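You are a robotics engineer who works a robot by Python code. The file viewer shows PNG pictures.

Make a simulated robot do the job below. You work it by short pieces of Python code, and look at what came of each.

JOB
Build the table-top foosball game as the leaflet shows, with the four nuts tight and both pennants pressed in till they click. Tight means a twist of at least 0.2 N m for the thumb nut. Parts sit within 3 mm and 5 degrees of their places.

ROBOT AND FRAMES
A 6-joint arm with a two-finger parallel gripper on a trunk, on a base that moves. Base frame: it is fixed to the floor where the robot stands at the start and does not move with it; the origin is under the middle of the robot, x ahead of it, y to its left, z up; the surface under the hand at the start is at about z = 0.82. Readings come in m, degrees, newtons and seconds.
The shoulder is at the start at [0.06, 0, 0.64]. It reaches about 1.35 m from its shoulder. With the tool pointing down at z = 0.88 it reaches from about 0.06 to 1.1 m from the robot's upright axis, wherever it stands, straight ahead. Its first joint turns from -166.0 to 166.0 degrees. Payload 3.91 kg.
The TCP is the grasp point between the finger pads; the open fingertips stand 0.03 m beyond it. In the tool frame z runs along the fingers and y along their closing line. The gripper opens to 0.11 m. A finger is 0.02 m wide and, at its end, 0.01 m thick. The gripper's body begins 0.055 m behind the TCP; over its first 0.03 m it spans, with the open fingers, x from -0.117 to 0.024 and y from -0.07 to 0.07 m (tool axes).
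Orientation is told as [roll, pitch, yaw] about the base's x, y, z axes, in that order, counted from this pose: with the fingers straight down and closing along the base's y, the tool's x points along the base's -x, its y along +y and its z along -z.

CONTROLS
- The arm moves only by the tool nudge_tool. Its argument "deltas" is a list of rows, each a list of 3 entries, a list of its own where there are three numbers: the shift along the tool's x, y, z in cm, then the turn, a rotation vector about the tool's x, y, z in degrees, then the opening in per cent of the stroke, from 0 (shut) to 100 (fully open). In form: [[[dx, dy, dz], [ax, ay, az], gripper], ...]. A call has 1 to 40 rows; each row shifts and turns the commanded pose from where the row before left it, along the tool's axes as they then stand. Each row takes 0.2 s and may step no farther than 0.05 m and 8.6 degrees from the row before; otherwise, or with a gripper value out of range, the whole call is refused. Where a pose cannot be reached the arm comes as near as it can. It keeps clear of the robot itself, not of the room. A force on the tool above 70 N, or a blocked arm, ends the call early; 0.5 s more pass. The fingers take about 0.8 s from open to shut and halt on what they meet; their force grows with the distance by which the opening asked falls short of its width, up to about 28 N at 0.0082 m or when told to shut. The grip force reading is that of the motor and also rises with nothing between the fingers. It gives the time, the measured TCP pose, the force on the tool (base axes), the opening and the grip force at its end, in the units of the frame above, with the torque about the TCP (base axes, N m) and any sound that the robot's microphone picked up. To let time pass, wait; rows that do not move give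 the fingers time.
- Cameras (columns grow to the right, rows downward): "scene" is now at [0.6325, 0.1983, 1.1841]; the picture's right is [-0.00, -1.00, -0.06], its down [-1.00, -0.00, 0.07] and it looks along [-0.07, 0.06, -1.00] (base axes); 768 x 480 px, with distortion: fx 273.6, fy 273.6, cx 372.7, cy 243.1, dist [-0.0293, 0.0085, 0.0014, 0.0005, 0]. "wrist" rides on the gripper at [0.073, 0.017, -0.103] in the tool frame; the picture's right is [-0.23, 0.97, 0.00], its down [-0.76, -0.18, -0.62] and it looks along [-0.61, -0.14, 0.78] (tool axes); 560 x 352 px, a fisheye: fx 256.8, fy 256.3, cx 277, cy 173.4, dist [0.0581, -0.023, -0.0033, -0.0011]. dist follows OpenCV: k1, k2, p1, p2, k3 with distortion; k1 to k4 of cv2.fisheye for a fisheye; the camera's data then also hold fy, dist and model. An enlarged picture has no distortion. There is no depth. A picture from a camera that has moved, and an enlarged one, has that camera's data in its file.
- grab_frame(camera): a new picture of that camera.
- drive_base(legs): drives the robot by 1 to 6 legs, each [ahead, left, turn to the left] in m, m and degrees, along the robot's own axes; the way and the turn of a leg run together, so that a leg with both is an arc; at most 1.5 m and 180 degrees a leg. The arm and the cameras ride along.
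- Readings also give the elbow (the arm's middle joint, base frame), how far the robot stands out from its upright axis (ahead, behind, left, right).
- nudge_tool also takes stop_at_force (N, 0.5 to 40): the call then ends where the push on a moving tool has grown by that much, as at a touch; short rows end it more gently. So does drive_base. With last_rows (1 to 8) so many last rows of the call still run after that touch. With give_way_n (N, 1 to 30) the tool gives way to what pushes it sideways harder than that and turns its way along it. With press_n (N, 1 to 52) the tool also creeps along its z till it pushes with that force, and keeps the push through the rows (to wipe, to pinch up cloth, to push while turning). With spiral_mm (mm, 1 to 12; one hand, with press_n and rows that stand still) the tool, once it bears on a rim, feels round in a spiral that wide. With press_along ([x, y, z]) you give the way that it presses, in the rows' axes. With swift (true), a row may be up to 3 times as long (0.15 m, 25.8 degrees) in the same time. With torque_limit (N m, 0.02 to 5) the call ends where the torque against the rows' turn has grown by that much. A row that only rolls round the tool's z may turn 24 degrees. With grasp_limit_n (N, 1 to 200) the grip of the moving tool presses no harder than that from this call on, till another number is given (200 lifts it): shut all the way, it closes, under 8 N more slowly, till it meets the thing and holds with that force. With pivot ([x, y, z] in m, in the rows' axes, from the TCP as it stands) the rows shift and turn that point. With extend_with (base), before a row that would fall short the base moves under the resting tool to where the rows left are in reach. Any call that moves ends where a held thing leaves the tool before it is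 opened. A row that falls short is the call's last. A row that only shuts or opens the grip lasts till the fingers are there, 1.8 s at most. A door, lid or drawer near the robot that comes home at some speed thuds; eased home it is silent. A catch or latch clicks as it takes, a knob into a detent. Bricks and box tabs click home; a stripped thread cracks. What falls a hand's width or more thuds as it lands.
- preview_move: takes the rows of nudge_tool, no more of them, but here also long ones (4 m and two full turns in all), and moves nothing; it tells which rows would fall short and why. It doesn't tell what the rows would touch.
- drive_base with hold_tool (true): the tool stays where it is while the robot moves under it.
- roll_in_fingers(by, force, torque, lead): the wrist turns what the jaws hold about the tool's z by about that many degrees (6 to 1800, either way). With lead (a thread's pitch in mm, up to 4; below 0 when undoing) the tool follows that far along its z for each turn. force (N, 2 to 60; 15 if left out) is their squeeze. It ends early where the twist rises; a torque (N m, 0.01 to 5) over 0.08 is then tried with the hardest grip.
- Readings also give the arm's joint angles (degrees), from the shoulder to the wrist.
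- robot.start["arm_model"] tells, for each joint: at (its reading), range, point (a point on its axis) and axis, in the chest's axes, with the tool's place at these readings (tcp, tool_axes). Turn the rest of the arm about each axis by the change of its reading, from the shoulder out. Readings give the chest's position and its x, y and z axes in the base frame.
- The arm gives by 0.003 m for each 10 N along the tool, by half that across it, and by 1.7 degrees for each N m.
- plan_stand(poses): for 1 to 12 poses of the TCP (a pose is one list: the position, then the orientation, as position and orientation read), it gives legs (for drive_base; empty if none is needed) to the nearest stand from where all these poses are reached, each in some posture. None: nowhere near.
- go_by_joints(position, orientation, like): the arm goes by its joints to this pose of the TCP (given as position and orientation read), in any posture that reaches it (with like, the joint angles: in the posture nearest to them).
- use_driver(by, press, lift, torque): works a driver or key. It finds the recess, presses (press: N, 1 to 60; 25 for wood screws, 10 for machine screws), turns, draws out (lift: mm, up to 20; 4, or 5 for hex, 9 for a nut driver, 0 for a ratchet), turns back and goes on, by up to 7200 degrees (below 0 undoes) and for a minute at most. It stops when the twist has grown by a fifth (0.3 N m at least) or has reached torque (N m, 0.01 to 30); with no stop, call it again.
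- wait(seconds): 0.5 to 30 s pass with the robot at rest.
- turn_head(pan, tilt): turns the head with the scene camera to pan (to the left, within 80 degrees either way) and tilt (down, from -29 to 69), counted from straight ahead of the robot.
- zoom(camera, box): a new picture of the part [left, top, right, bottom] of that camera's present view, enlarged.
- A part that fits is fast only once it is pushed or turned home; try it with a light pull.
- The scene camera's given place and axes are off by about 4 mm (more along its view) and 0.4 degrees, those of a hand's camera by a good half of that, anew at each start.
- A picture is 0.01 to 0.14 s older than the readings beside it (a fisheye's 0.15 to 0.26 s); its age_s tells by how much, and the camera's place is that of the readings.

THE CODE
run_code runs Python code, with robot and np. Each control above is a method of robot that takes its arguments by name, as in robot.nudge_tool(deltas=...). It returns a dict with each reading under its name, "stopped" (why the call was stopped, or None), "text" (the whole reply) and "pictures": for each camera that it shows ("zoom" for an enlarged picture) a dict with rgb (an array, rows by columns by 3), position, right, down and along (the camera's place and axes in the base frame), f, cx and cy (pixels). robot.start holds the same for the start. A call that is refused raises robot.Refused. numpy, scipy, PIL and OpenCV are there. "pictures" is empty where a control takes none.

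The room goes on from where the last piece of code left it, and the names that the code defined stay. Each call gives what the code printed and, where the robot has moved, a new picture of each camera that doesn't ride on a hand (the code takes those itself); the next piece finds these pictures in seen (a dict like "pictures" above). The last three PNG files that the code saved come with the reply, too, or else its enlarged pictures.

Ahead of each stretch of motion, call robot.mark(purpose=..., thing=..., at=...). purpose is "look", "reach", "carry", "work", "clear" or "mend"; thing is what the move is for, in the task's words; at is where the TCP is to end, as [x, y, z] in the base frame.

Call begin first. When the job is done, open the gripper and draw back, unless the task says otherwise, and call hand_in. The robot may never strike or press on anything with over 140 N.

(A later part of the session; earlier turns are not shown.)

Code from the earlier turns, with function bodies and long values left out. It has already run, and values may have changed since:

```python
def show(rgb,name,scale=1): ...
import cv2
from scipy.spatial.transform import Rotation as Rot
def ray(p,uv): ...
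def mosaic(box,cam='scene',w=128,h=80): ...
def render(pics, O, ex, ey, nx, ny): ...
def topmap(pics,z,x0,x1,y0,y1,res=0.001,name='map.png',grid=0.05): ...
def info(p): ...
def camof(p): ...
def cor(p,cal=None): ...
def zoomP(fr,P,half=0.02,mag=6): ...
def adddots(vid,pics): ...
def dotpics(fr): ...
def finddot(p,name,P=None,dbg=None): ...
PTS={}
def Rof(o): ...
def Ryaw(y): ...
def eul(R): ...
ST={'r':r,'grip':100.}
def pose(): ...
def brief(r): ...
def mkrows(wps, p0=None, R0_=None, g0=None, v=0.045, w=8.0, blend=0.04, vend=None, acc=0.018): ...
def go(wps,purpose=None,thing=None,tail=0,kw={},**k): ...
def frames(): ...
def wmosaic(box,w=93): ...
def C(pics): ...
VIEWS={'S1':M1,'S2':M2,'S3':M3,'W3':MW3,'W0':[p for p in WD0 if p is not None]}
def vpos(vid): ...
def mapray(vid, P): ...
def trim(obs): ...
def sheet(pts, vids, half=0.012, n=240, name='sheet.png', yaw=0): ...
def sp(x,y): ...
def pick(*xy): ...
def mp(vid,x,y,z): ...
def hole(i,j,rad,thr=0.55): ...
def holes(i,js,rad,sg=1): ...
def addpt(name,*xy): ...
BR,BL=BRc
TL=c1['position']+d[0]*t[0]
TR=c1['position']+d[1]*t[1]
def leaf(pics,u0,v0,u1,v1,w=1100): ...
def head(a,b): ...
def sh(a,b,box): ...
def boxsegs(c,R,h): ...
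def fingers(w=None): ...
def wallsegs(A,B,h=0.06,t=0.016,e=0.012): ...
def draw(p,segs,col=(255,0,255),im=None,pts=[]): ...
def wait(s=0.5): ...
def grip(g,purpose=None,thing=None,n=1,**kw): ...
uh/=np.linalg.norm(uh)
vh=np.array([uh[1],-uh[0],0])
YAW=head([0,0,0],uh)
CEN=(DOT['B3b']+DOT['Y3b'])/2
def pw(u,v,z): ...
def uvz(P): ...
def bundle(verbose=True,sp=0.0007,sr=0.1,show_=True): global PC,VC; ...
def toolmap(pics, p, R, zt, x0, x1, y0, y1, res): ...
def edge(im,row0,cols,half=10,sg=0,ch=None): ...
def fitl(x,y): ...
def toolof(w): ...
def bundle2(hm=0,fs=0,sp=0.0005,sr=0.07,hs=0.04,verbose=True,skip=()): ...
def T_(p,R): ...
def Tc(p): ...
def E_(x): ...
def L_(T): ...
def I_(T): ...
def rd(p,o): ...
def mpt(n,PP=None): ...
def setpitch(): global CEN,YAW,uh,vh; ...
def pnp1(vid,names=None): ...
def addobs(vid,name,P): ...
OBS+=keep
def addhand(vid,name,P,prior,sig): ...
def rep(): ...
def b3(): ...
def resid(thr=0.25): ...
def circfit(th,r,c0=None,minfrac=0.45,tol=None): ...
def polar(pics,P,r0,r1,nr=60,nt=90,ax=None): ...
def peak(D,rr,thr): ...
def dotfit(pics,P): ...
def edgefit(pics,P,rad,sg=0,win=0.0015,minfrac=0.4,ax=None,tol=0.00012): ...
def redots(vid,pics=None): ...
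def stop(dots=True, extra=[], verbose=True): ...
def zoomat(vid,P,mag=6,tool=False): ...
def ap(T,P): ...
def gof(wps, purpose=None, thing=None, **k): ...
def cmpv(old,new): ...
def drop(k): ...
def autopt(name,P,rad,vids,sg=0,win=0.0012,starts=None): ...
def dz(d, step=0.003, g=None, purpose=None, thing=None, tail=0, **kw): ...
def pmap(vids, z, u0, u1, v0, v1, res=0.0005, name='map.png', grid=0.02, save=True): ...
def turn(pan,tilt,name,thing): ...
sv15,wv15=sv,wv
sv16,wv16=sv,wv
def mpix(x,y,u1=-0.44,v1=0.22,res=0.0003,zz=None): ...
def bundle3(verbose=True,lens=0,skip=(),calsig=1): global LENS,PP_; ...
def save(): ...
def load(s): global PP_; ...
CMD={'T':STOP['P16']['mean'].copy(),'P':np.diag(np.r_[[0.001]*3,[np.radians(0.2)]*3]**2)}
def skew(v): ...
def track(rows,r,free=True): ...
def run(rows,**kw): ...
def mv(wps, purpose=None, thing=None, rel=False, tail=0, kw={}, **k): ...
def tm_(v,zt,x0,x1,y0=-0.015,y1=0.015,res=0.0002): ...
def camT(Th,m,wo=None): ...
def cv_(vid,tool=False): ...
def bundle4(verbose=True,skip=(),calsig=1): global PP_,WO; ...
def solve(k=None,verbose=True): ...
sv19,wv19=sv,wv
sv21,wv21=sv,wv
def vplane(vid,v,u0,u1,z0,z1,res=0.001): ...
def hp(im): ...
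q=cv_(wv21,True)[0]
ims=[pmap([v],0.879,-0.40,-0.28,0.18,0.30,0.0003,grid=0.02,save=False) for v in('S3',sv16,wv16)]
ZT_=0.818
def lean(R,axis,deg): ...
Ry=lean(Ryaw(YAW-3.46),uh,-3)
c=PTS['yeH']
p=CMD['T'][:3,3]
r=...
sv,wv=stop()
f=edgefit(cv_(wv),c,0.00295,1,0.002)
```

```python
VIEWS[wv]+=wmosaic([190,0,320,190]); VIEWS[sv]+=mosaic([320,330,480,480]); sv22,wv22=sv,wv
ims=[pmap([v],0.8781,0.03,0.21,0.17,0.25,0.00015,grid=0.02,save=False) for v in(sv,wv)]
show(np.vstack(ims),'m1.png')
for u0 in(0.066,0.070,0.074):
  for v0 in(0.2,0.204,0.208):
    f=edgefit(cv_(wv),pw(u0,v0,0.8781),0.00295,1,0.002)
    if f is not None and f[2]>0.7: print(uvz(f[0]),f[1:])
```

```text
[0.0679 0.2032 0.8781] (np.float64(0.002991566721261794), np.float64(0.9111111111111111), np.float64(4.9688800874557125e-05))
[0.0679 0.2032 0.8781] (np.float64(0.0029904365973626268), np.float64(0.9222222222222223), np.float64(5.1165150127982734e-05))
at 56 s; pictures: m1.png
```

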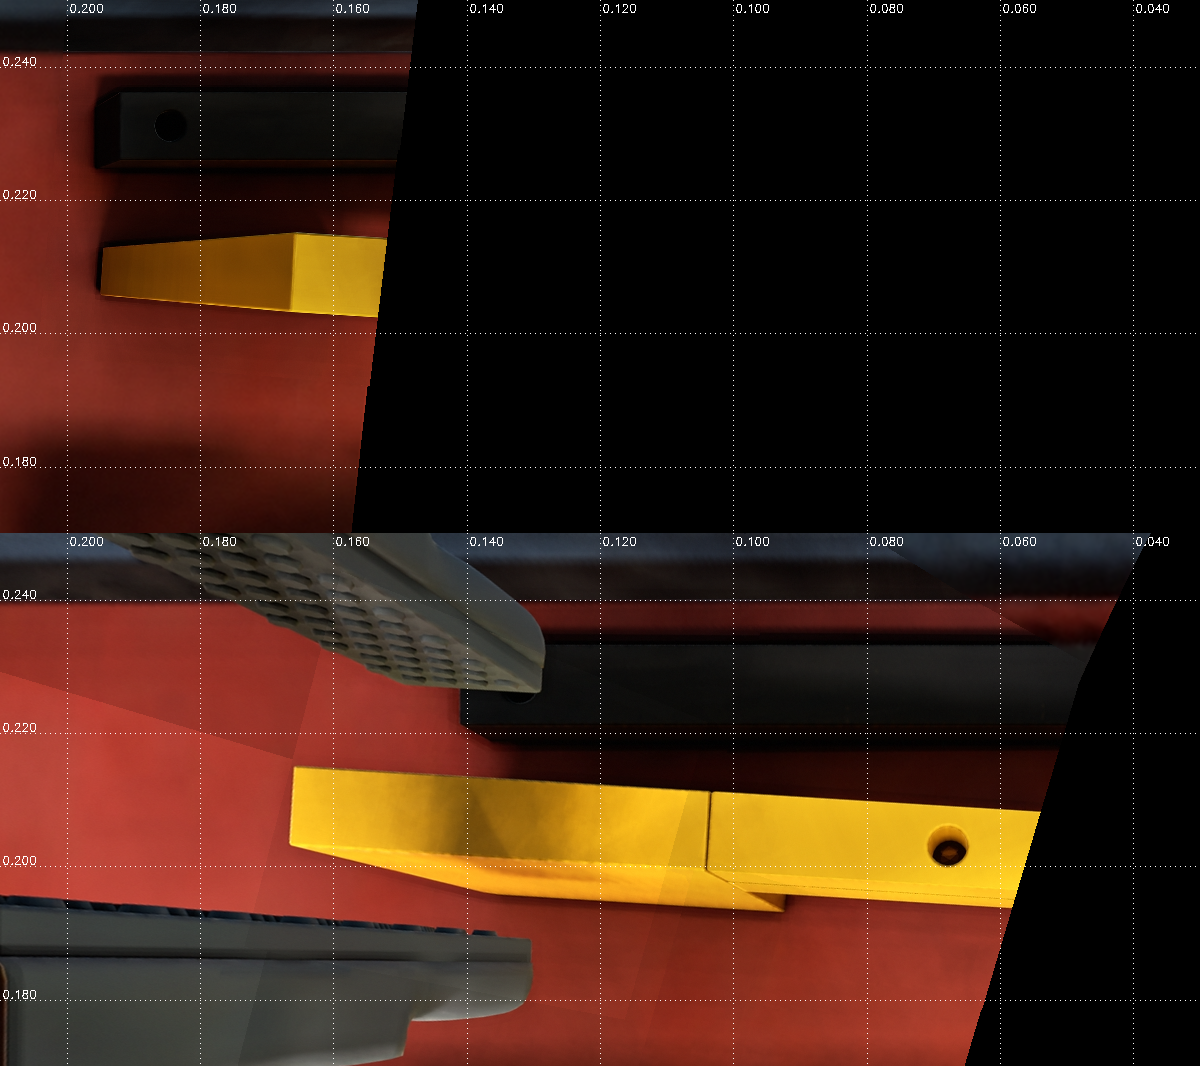

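```python
c=pw(0.0679,0.2032,0.8781)
OBS[:]=[o for o in OBS if o[2]!='yeH']
R=ST['T'][:3,:3]
r=mv([(pw(0.0685,0.2013,0.912),R,30),(pw(0.0679,0.2023,0.882),R,30)],'reach','yellow end wall',rel=True,blend=0.02,acc=0.010,vend=0.007)
wait(); sv,wv=stop()
VIEWS[wv]+=wmosaic([190,0,340,220]); VIEWS[sv]+=mosaic([300,150,480,480])
show(np.vstack([tm_(sv,0.004,-0.115,0.085),tm_(wv,0.004,-0.115,0.085)]),'t.png')
show(VIEWS[wv][0]['rgb'],'w.png',2)
```

```text
t 58.5 p [0.7015, 0.3912, 0.8809] o [-2.8, 0.0, 104.3] F [-0.7, 0.0, 0.5] T [-0.01, -0.02, 0.02] w 0.0326 gf 0.1 stop: None
   rows 7 err mm [ 1.4 -0.4 -1.1] deg [-0.03 -0.04  0.  ] uvz [0.0671 0.2035 0.8809] j7 -72.3
t 59.0 p [0.7014, 0.3914, 0.8809] o [-2.8, 0.0, 104.3] F [0.5, 0.1, 0.1] T [-0.05, 0.01, -0.02] w 0.0326 gf 0.0 stop: None
   ['mean force: [0.03, -0.02, -0.2]']
P23 located on [('W:Y2a', 0.01), ('W:Y2b', 0.03), ('W:B3b', 0.01)]
   true-mean [-0.45  0.45  0.53] eul mean [-2.7400e+00 -5.0000e-02  1.0432e+02] true [-2.7300e+00 -5.0000e-02  1.0428e+02] uvz [0.0689 0.2032 0.8813]
at 59 s; pictures: scene, t.png, w.png
```

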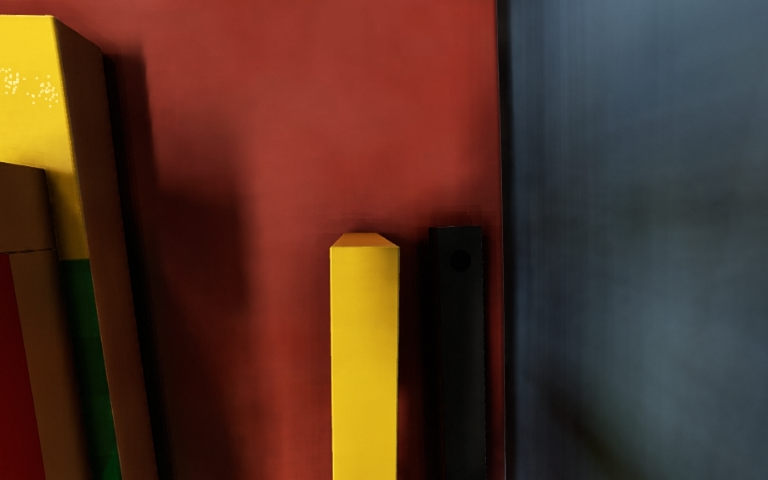

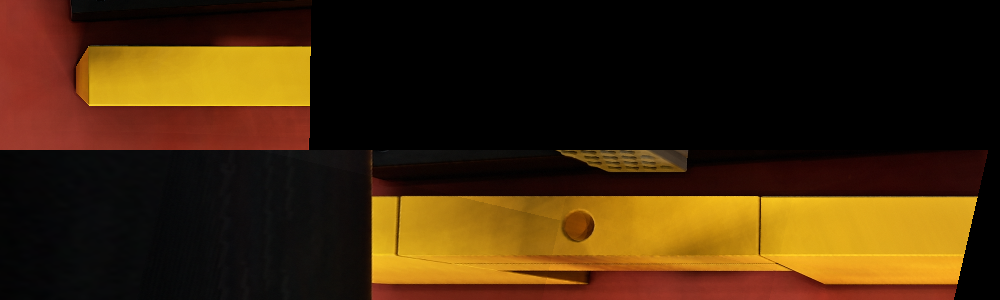

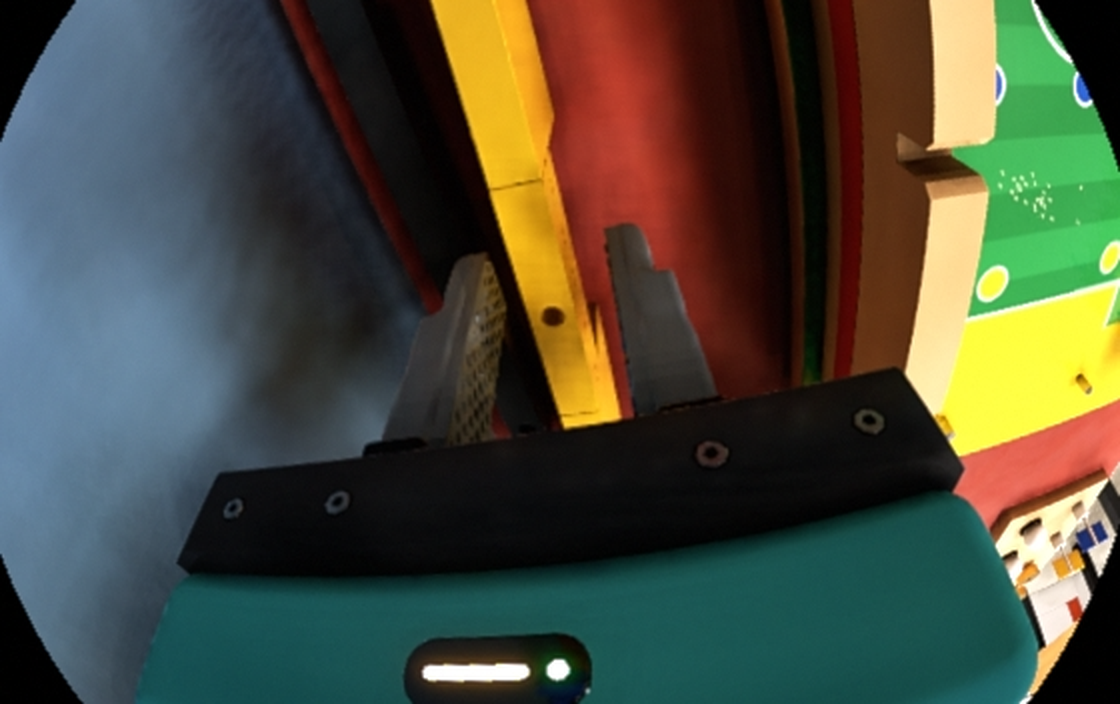

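```python
r=grip(0,'reach','yellow end wall')
p=CMD['T'][:3,3]
r=mv([(p+[0,0,0.13]-0.006*vh,None,0),(pw(0.165,0,1.005),YAW-90,0),(pw(0.165,0,0.970),YAW-90,0)],'carry','yellow end wall',blend=0.035,acc=0.014,vend=0.008)
wait(); sv,wv=stop()
VIEWS[wv]+=wmosaic([190,0,340,220]); VIEWS[sv]+=mosaic([280,100,480,480])
show(np.vstack([tm_(sv,0.003,-0.125,0.085,-0.02,0.02),tm_(wv,0.003,-0.125,0.085,-0.02,0.02)]),'t.png')
show(VIEWS[wv][0]['rgb'],'w.png',2)
```

```text
t 59.5 p [0.7015, 0.3911, 0.8812] o [-3.2, -0.1, 104.2] F [0.3, 0.1, 0.3] T [0.02, -0.03, 0.02] w 0.0118 gf 27.4 stop: None
   ['mean force: [0.14, 0.21, -0.16]']
t 63.6 p [0.4773, 0.422, 0.9697] o [-0.1, -0.1, 18.0] F [0.2, 0.5, -0.8] T [0.02, 0.01, -0.03] w 0.0117 gf 28.0 stop: None
   rows 18 err mm [-0.5 -0.2 -0.3] deg [-0.06 -0.13  0.2 ] uvz [ 1.650e-01 -5.000e-04  9.697e-01] j7 27.4
t 64.1 p [0.4773, 0.422, 0.9695] o [-0.1, -0.1, 18.0] F [0.0, 0.2, -0.4] T [0.01, 0.02, 0.01] w 0.0117 gf 27.8 stop: None
   ['mean force: [-0.14, -0.07, -1.03]']
P24 located on [('S:Y2a', 0.04), ('S:Y2b', 0.02), ('S:B3a', 0.12), ('S:B3b', 0.01), ('S:B3c', 0.07), ('S:Y3a', 0.12), ('S:Y3b', 0.03), ('S:Y3c', 0.06), ('W:Y2a', 0.03), ('W:Y2b', 0.07), ('W:B3a', 0.07), ('W:B3b', 0.04), ('W:B3c', 0.15), ('W:Y3a', 0.08), ('W:Y3b', 0.02), ('W:Y3c', 0.11), ('W:B2a', 0.03), ('W:B2b', 0.03)]
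   true-mean [-0.01 -0.07  0.47] eul mean [-0.09 -0.16 17.97] true [-0.1  -0.16 18.03] uvz [1.648e-01 4.000e-04 9.699e-01]
at 64 s; pictures: scene, t.png, w.png
```

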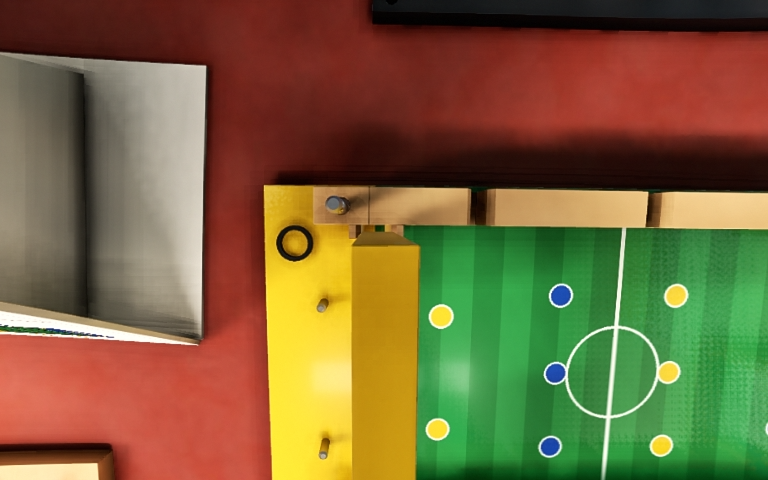

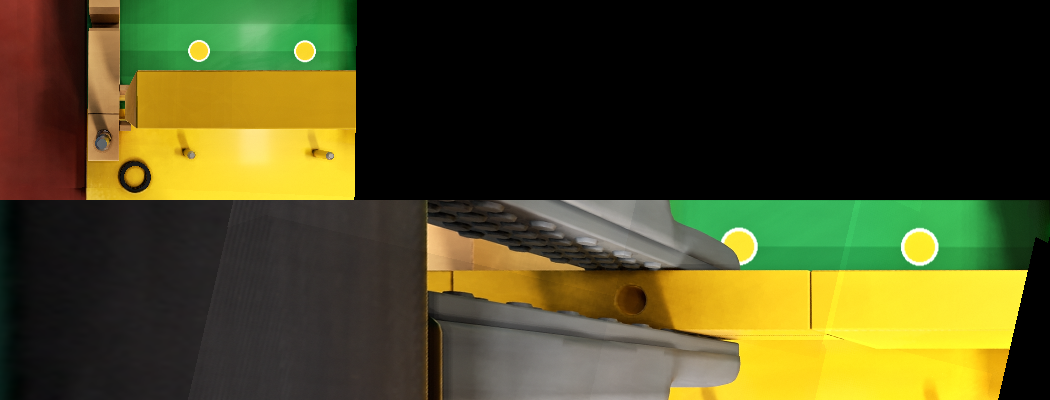

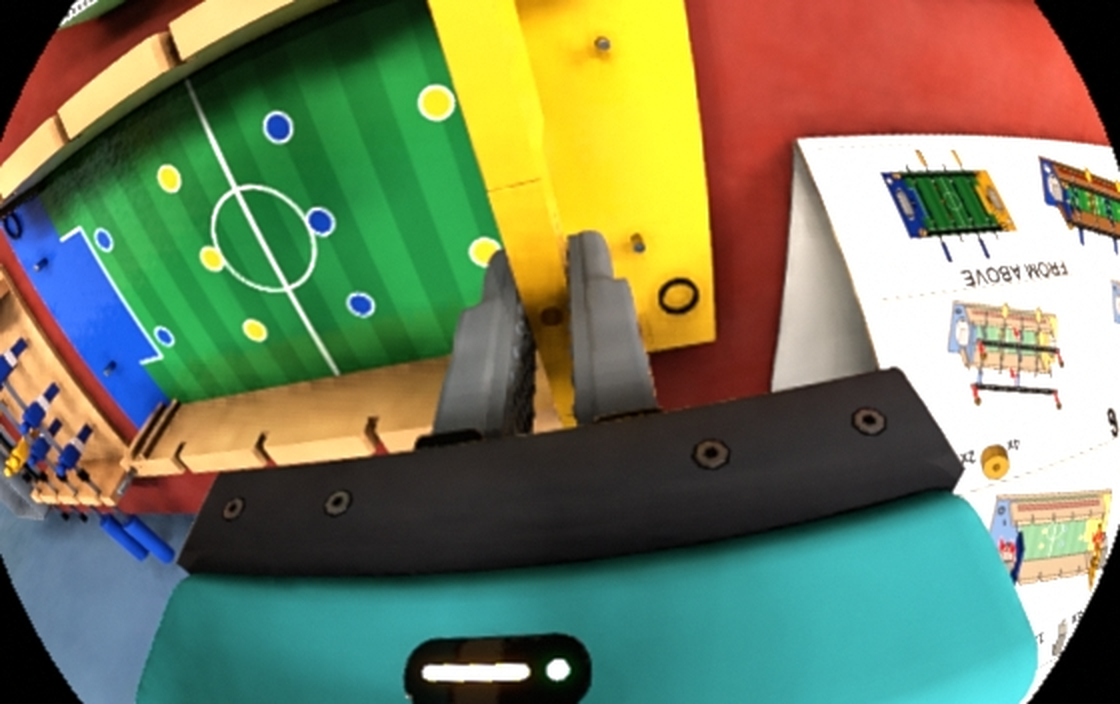

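```python
VIEWS[wv]+=wmosaic([0,0,200,110])+wmosaic([60,190,220,250]); sv24,wv24=sv,wv
zt=CEN[2]+0.06
a=pmap([sv],zt,0.14,0.2,0.085,0.125,0.0001,grid=0.005,save=False)
b=pmap([wv],zt,-0.2,0.1,-0.125,-0.085,0.00025,grid=0.02,save=False)
c=pmap([wv],zt,-0.2,0.1,0.085,0.125,0.00025,grid=0.02,save=False)
show(a,'m1.png',1.5);show(np.vstack([c,b]),'m2.png')
T=ST['T']
for x in(-0.0975,0.0997): print(uvz(ap(T,[x,0,0.063])))
```

```text
[0.1651 0.0981 0.9072]
[ 0.1643 -0.0991  0.9067]
at 64 s; pictures: m1.png, m2.png
```

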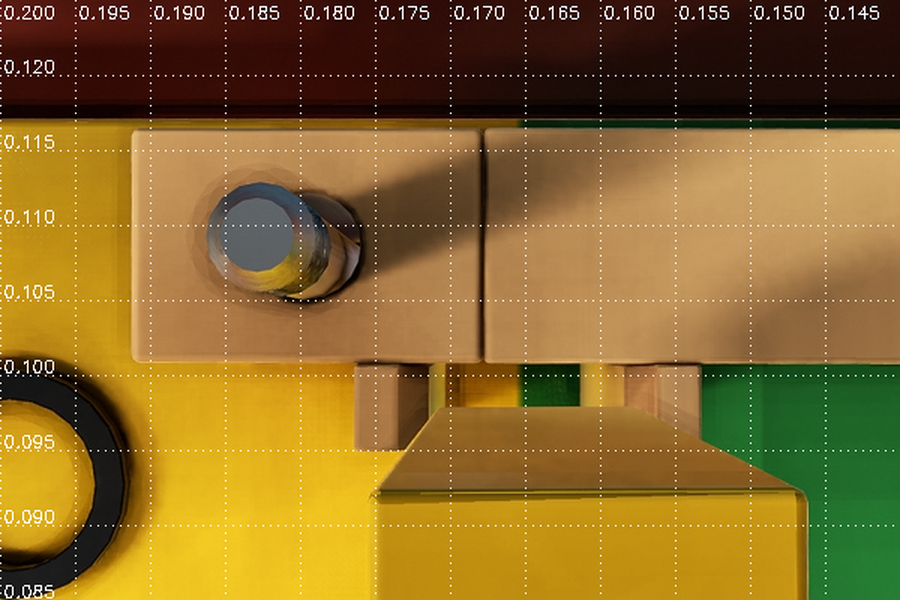

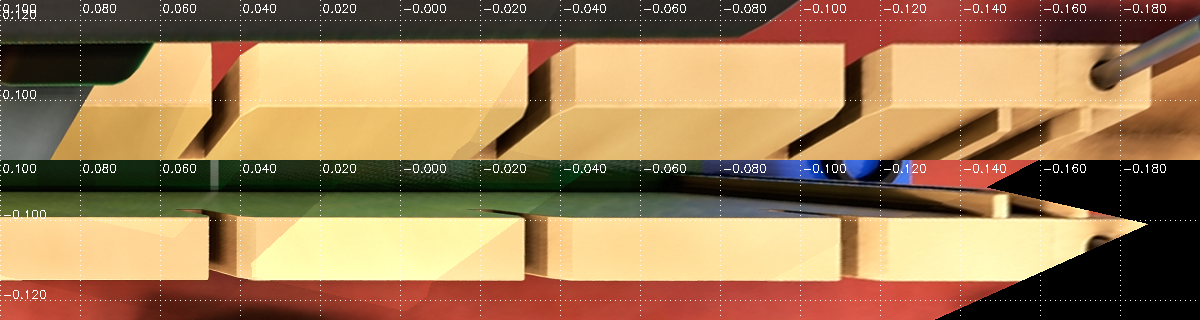

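```python
ZT_=0.820
T=ST['T'];R=Rot.from_euler('z',-0.2,degrees=True).as_matrix()@T[:3,:3]
tg=T[:3,3]+0.0003*uh+0.001*vh
r=mv([([tg[0],tg[1],T[2,3]-0.006],R,0),([tg[0],tg[1],CEN[2]+0.061-0.001],R,0)],'carry','yellow end wall',rel=True,blend=0.002,v=0.005,acc=0.003,tail=1,kw=dict(stop_at_force=10))
wait(); sv,wv=stop()
show(VIEWS[wv][0]['rgb'],'w.png',2)
```

```text
t 67.7 p [0.4786, 0.4236, 0.9005] o [-0.2, 0.0, 17.6] F [0.1, 0.7, 0.3] T [-0.01, 0.03, -0.03] w 0.0117 gf 27.8 stop: None
   rows 17 err mm [-0.5  0.9  2.2] deg [-0.15  0.12 -0.23] uvz [0.1661 0.0012 0.9005] j7 28.0
t 68.2 p [0.4785, 0.4233, 0.9005] o [-0.1, 0.0, 17.5] F [0.3, 1.1, 1.1] T [0.07, 0.01, -0.06] w 0.0117 gf 28.0 stop: None
   ['mean force: [0.05, 0.62, 0.67]']
P25 located on [('S:Y2a', 0.03), ('S:B3a', 0.11), ('W:Y2b', 0.03), ('W:B3a', 0.08), ('W:B3b', 0.05), ('W:B3c', 0.14), ('W:Y3a', 0.09), ('W:Y3b', 0.01), ('W:Y3c', 0.09), ('W:B2a', 0.03), ('W:B2b', 0.04)]
   true-mean [ 0.01 -0.5   0.02] eul mean [-0.06 -0.02 17.5 ] true [-6.000e-02 -1.000e-02  1.751e+01] uvz [0.1662 0.0012 0.8997]
at 68 s; pictures: scene, w.png
```

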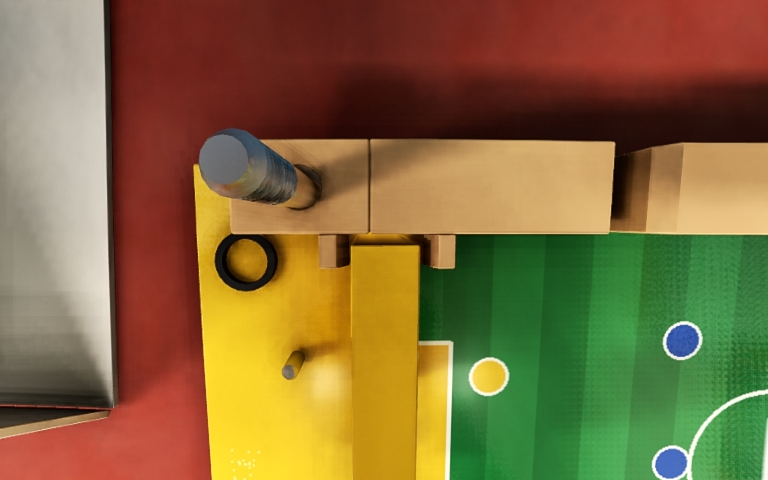

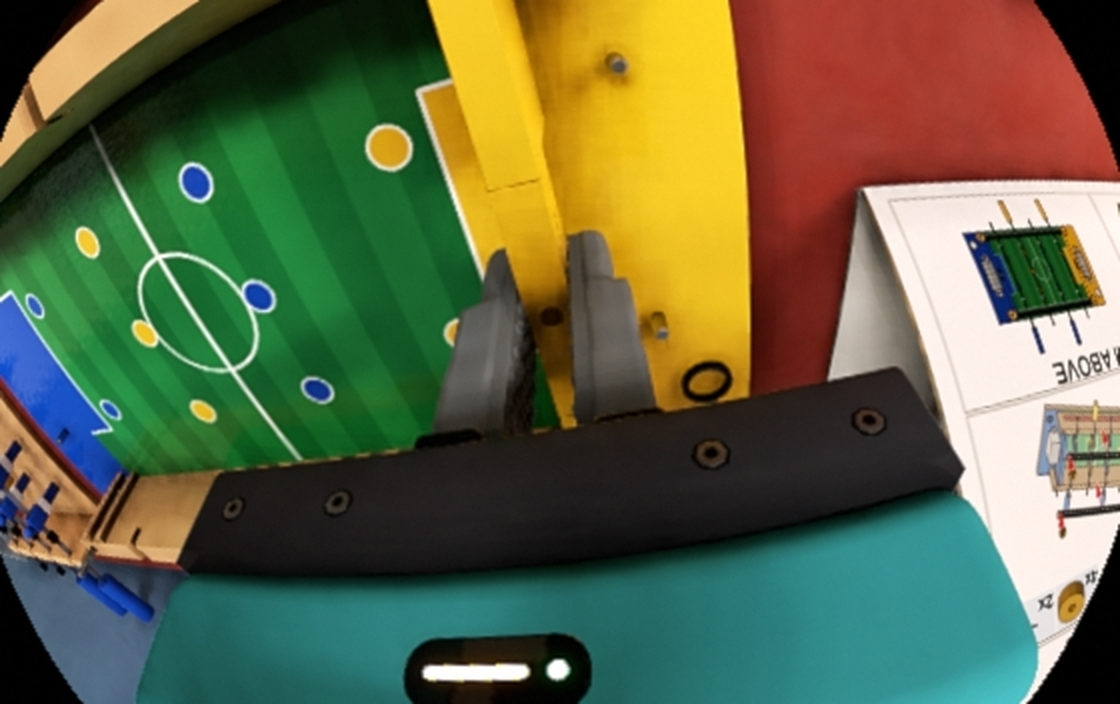

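```python
ims=[pmap([v],ZT_+0.004,-0.15,0.02,-0.21,-0.12,0.0003,grid=0.02,save=False) for v in('S1',wv15,sv15,'W13')]
show(np.vstack([np.hstack(ims[:2]),np.hstack(ims[2:])]),'m1.png')
ims=[pmap([v],ZT_+0.04,-0.15,0.02,-0.21,-0.12,0.0003,grid=0.02,save=False) for v in('S1',wv15,sv15,'W13')]
show(np.vstack([np.hstack(ims[:2]),np.hstack(ims[2:])]),'m2.png')
```

```text
at 68 s; pictures: m1.png, m2.png
```

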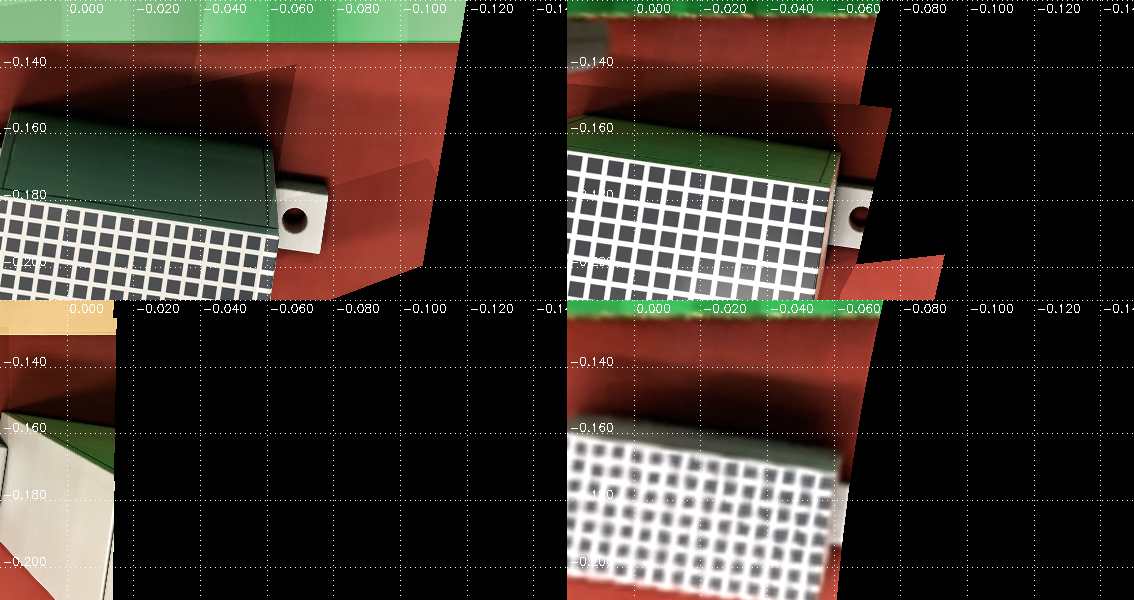

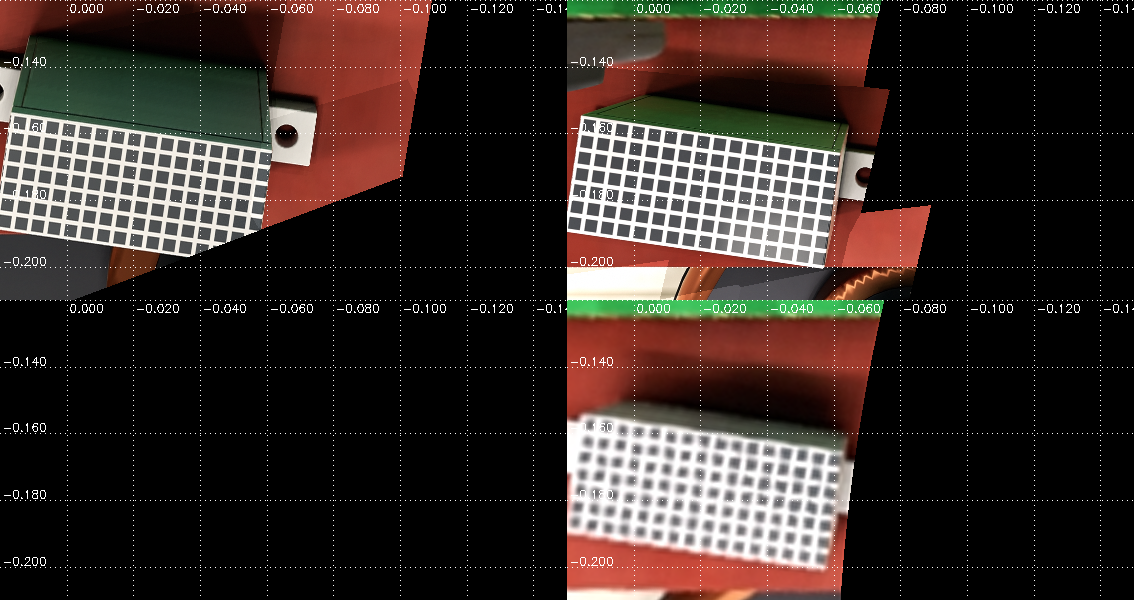

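```python
r=grip(22,'clear','yellow end wall')
p=CMD['T'][:3,3]
r=mv([([p[0],p[1],0.965],None,24),(pw(-0.0205,-0.1775,0.965),YAW-97.8,90),(pw(-0.0205,-0.1775,0.915),YAW-97.8,92)],'reach','goal',blend=0.03,acc=0.014,vend=0.008)
wait(); sv,wv=stop()
VIEWS[wv]+=wmosaic([130,50,430,220]); VIEWS[sv]+=mosaic([250,360,520,480])
T=ST['T']
ims=[pmap([wv],z,-0.09,0.05,-0.215,-0.135,0.00015,grid=0.02,save=False) for z in(ZT_+0.004,ZT_+0.04)]
show(np.vstack(ims),'m1.png')
show(VIEWS[wv][0]['rgb'],'w.png',2)
```

```text
t 68.7 p [0.4785, 0.4239, 0.9001] o [-0.1, 0.1, 17.5] F [-0.6, 0.2, 0.0] T [0.02, -0.04, -0.02] w 0.0245 gf 0.1 stop: None
   ['mean force: [-0.31, -0.08, -0.06]']
t 72.2 p [0.3664, 0.1909, 0.9147] o [-0.1, -0.3, 10.1] F [-0.2, 0.8, 0.4] T [0.01, -0.02, 0.02] w 0.1011 gf 0.0 stop: None
   rows 12 err mm [ 0.9 -0.4 -0.3] deg [-0.05 -0.31  0.1 ] uvz [-0.0212 -0.1768  0.9147] j7 22.2
t 72.7 p [0.3664, 0.191, 0.9147] o [-0.1, -0.3, 10.1] F [-0.7, 0.4, -0.4] T [-0.01, 0.03, 0.01] w 0.1011 gf 0.0 stop: None
   ['mean force: [0.21, -0.19, -0.22]']
P26 located on [('S:B3b', 0.07), ('S:B3c', 0.05), ('S:Y3b', 0.04), ('S:Y3c', 0.05), ('S:B2b', 0.03)]
   true-mean [ 0.01 -0.09  0.54] eul mean [-0.06 -0.24 10.02] true [-0.08 -0.23 10.08] uvz [-0.0205 -0.1764  0.9158]
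at 73 s; pictures: scene, m1.png, w.png
```

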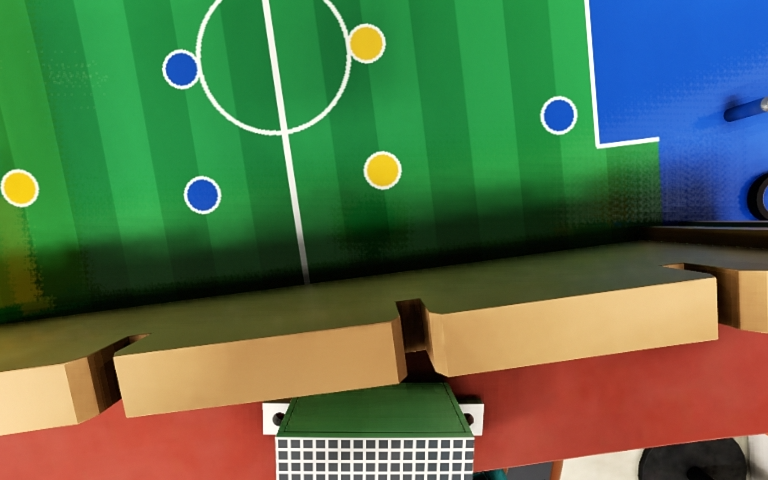

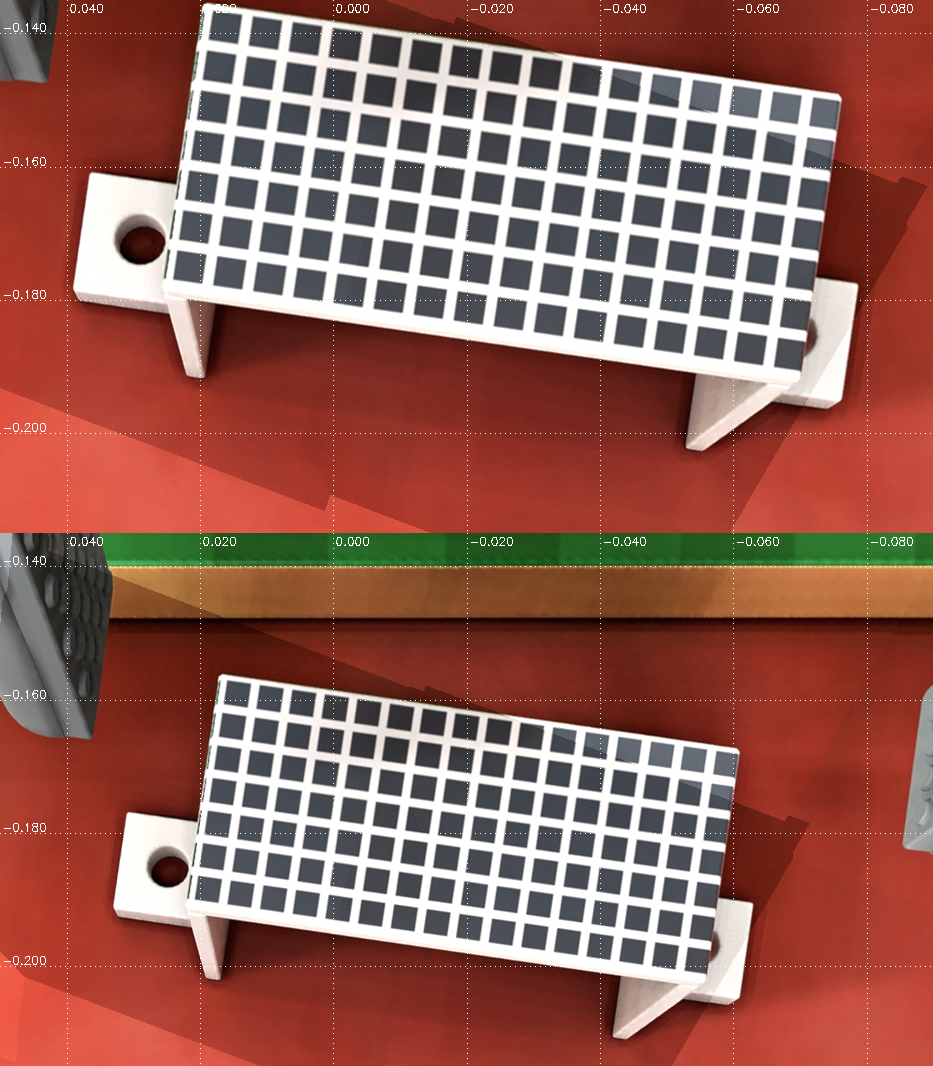

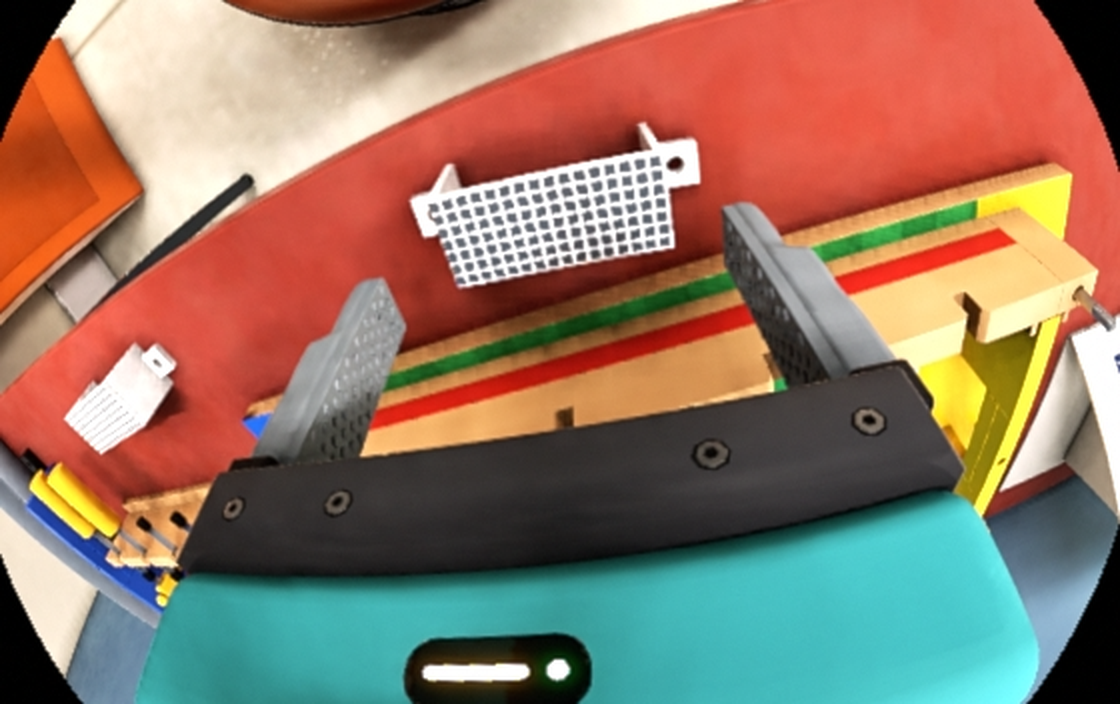

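```python
sv26,wv26=sv,wv
gc=pw(-0.0194,-0.1785,0.867)
r=mv([(gc,YAW-98.1,88)],'reach','goal',rel=True,acc=0.010,vend=0.007)
r=grip(0,grasp_limit_n=20)
wait(); sv,wv=stop()
VIEWS[wv]+=wmosaic([130,50,430,230])
def tmy(v,zt,x0=-0.03,x1=0.03,y0=-0.065,y1=0.065,res=0.000125): return np.ascontiguousarray(toolmap(cv_(v,True),np.zeros(3),np.eye(3),zt,x0,x1,y0,y1,res).transpose(1,0,2))
zr=ST['T'][2,3]-0.8587; print(zr)
show(np.vstack([tmy(wv,zr),tmy(wv,ST['T'][2,3]-0.8235)]),'t.png')
show(VIEWS[wv][0]['rgb'],'w.png',2)
```

```text
t 74.2 p [0.3623, 0.1914, 0.8663] o [0.0, 0.1, 9.5] F [0.6, -0.2, 0.2] T [0.01, -0.01, 0.01] w 0.0976 gf 0.1 stop: None
   rows 5 err mm [-1.9 -0.6 -0.7] deg [-0.02  0.1  -0.2 ] uvz [-0.0194 -0.1805  0.8663] j7 23.2
t 75.7 p [0.3634, 0.1924, 0.8661] o [0.3, 0.2, 9.5] F [0.2, 0.7, 0.3] T [-0.05, -0.01, -0.01] w 0.079 gf 16.7 stop: None
   ['mean force: [-0.03, 0.25, -0.04]']
t 76.2 p [0.3634, 0.1924, 0.8661] o [0.2, 0.2, 9.5] F [-0.1, -0.2, 0.7] T [-0.07, -0.05, -0.01] w 0.079 gf 16.6 stop: None
   ['mean force: [-0.27, 0.48, 1.06]']
P27 located on [('S:B3c', 0.0)]
   true-mean [0.1  0.21 0.23] eul mean [0.27 0.19 9.47] true [0.27 0.18 9.47] uvz [-0.0183 -0.1796  0.8667]
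0.007950339553672192
at 76 s; pictures: scene, t.png, w.png
```

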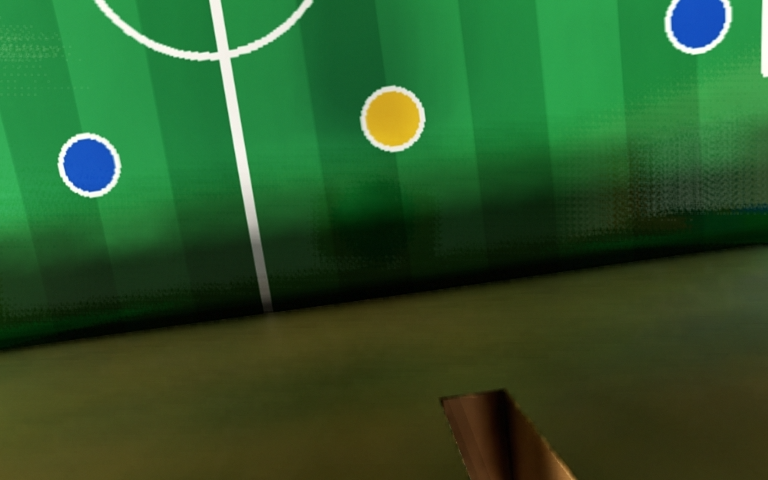

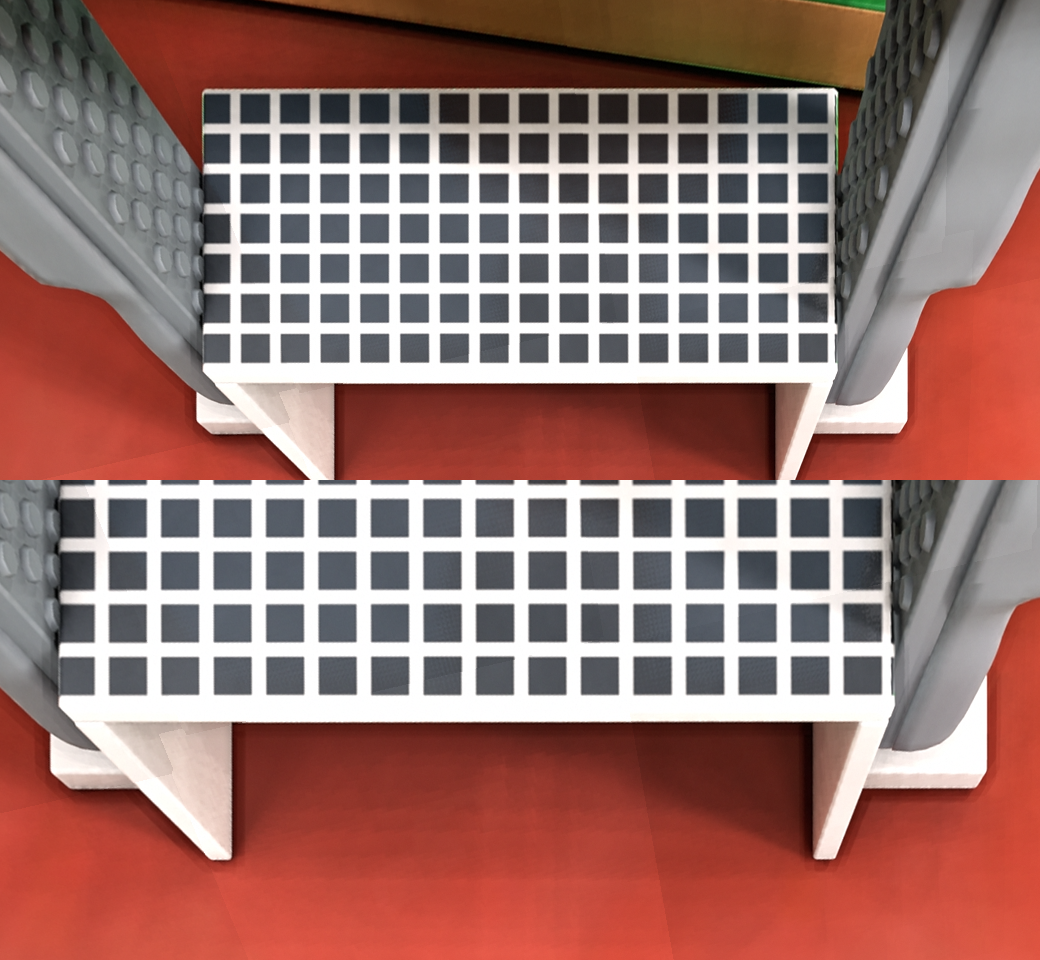

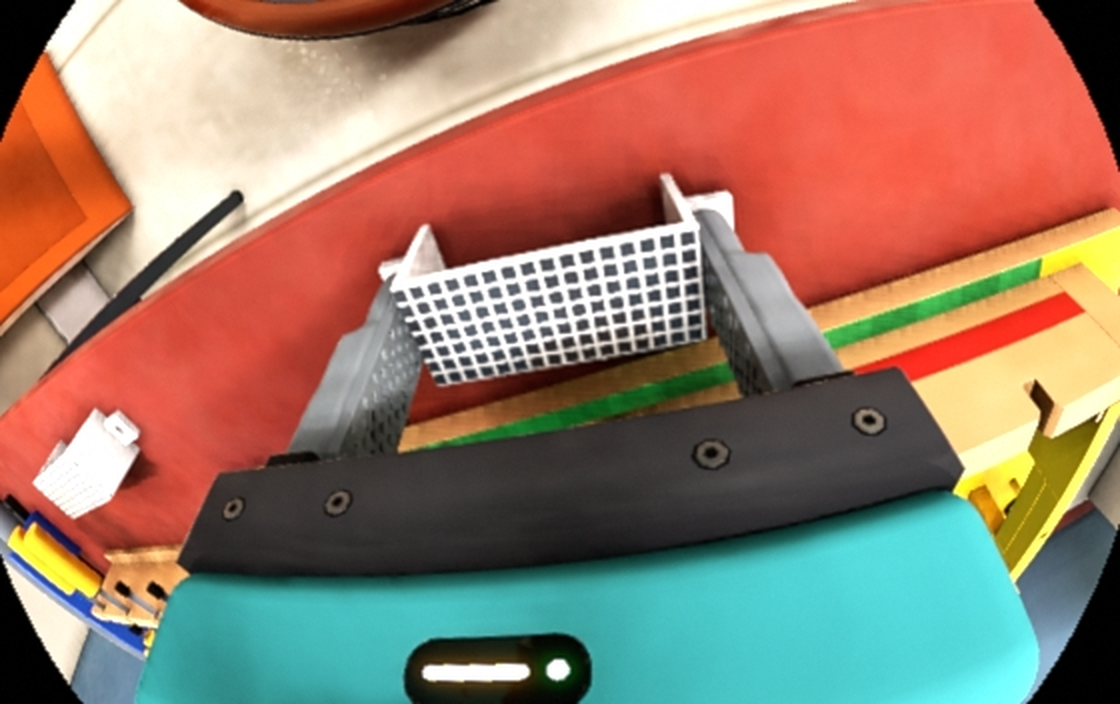

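```python
p=CMD['T'][:3,3]
r=mv([([p[0],p[1],0.99],None,0),(pw(0.1954,0,0.99),YAW,0),(pw(0.1954,0,0.912),YAW,0)],'carry','goal',blend=0.035,acc=0.014,vend=0.007)
wait(); sv,wv=stop()
def marks(names,vids=None,verbose=True):
    RAD={'s':0.002,'p':0.00175}
    for v in(vids or (ST['s'],ST['w'])):
        for n in names:
            P=PTS[n]
            if zoomat(v,P) is None: continue
            f=edgefit(cv_(v)[-1:],P,RAD[n[0]],0,0.0012,0.45)
            if f is not None and np.linalg.norm(f[0]-P)<0.002 and f[2]>0.5: addobs(v,n,f[0])
    solve(None,verbose)
marks(['sYF','sYN','pYF','pYN'])
VIEWS[wv]+=wmosaic([130,50,430,230])
T=ST['T'];print([uvz(ap(T,[-0.0016,y,0.0467])) for y in(-0.049,0.049)],uvz(PTS['pYF']),uvz(PTS['pYN']))
show(tmy(wv,0.008),'t.png');show(VIEWS[wv][0]['rgb'],'w.png',2)
```

```text
t 81.5 p [0.4699, 0.4537, 0.9132] o [0.0, -0.2, 107.6] F [0.9, 0.5, 0.7] T [-0.02, -0.02, -0.05] w 0.079 gf 17.1 stop: None
   rows 21 err mm [1.4 2.6 1.2] deg [ 0.19  0.06 -0.2 ] uvz [0.1974 0.0021 0.9132] j7 -59.7
t 82.0 p [0.4689, 0.4537, 0.9154] o [0.0, -0.2, 107.6] F [0.2, 0.4, -0.4] T [0.02, 0.01, -0.01] w 0.079 gf 17.0 stop: None
   ['mean force: [-0.28, -0.04, -0.2]']
P28 located on [('W:Y2a', 0.01)]
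   true-mean [-0.93 -0.33 -0.28] eul mean [-3.0000e-02 -2.5000e-01  1.0763e+02] true [-3.0000e-02 -2.5000e-01  1.0762e+02] uvz [1.978e-01 9.000e-04 9.138e-01]
P28 located on [('W:Y2a', 0.03), ('W:sYF', 0.03), ('W:sYN', 0.01)]
   true-mean [-0.96 -0.31 -0.47] eul mean [-3.0000e-02 -2.5000e-01  1.0763e+02] true [-3.0000e-02 -2.2000e-01  1.0766e+02] uvz [1.978e-01 9.000e-04 9.136e-01]
[array([0.1995, 0.0499, 0.8669]), array([ 0.1997, -0.0481,  0.8669])] [0.1971 0.0491 0.8497] [ 0.197  -0.0489  0.8502]
at 82 s; pictures: scene, t.png, w.png
```

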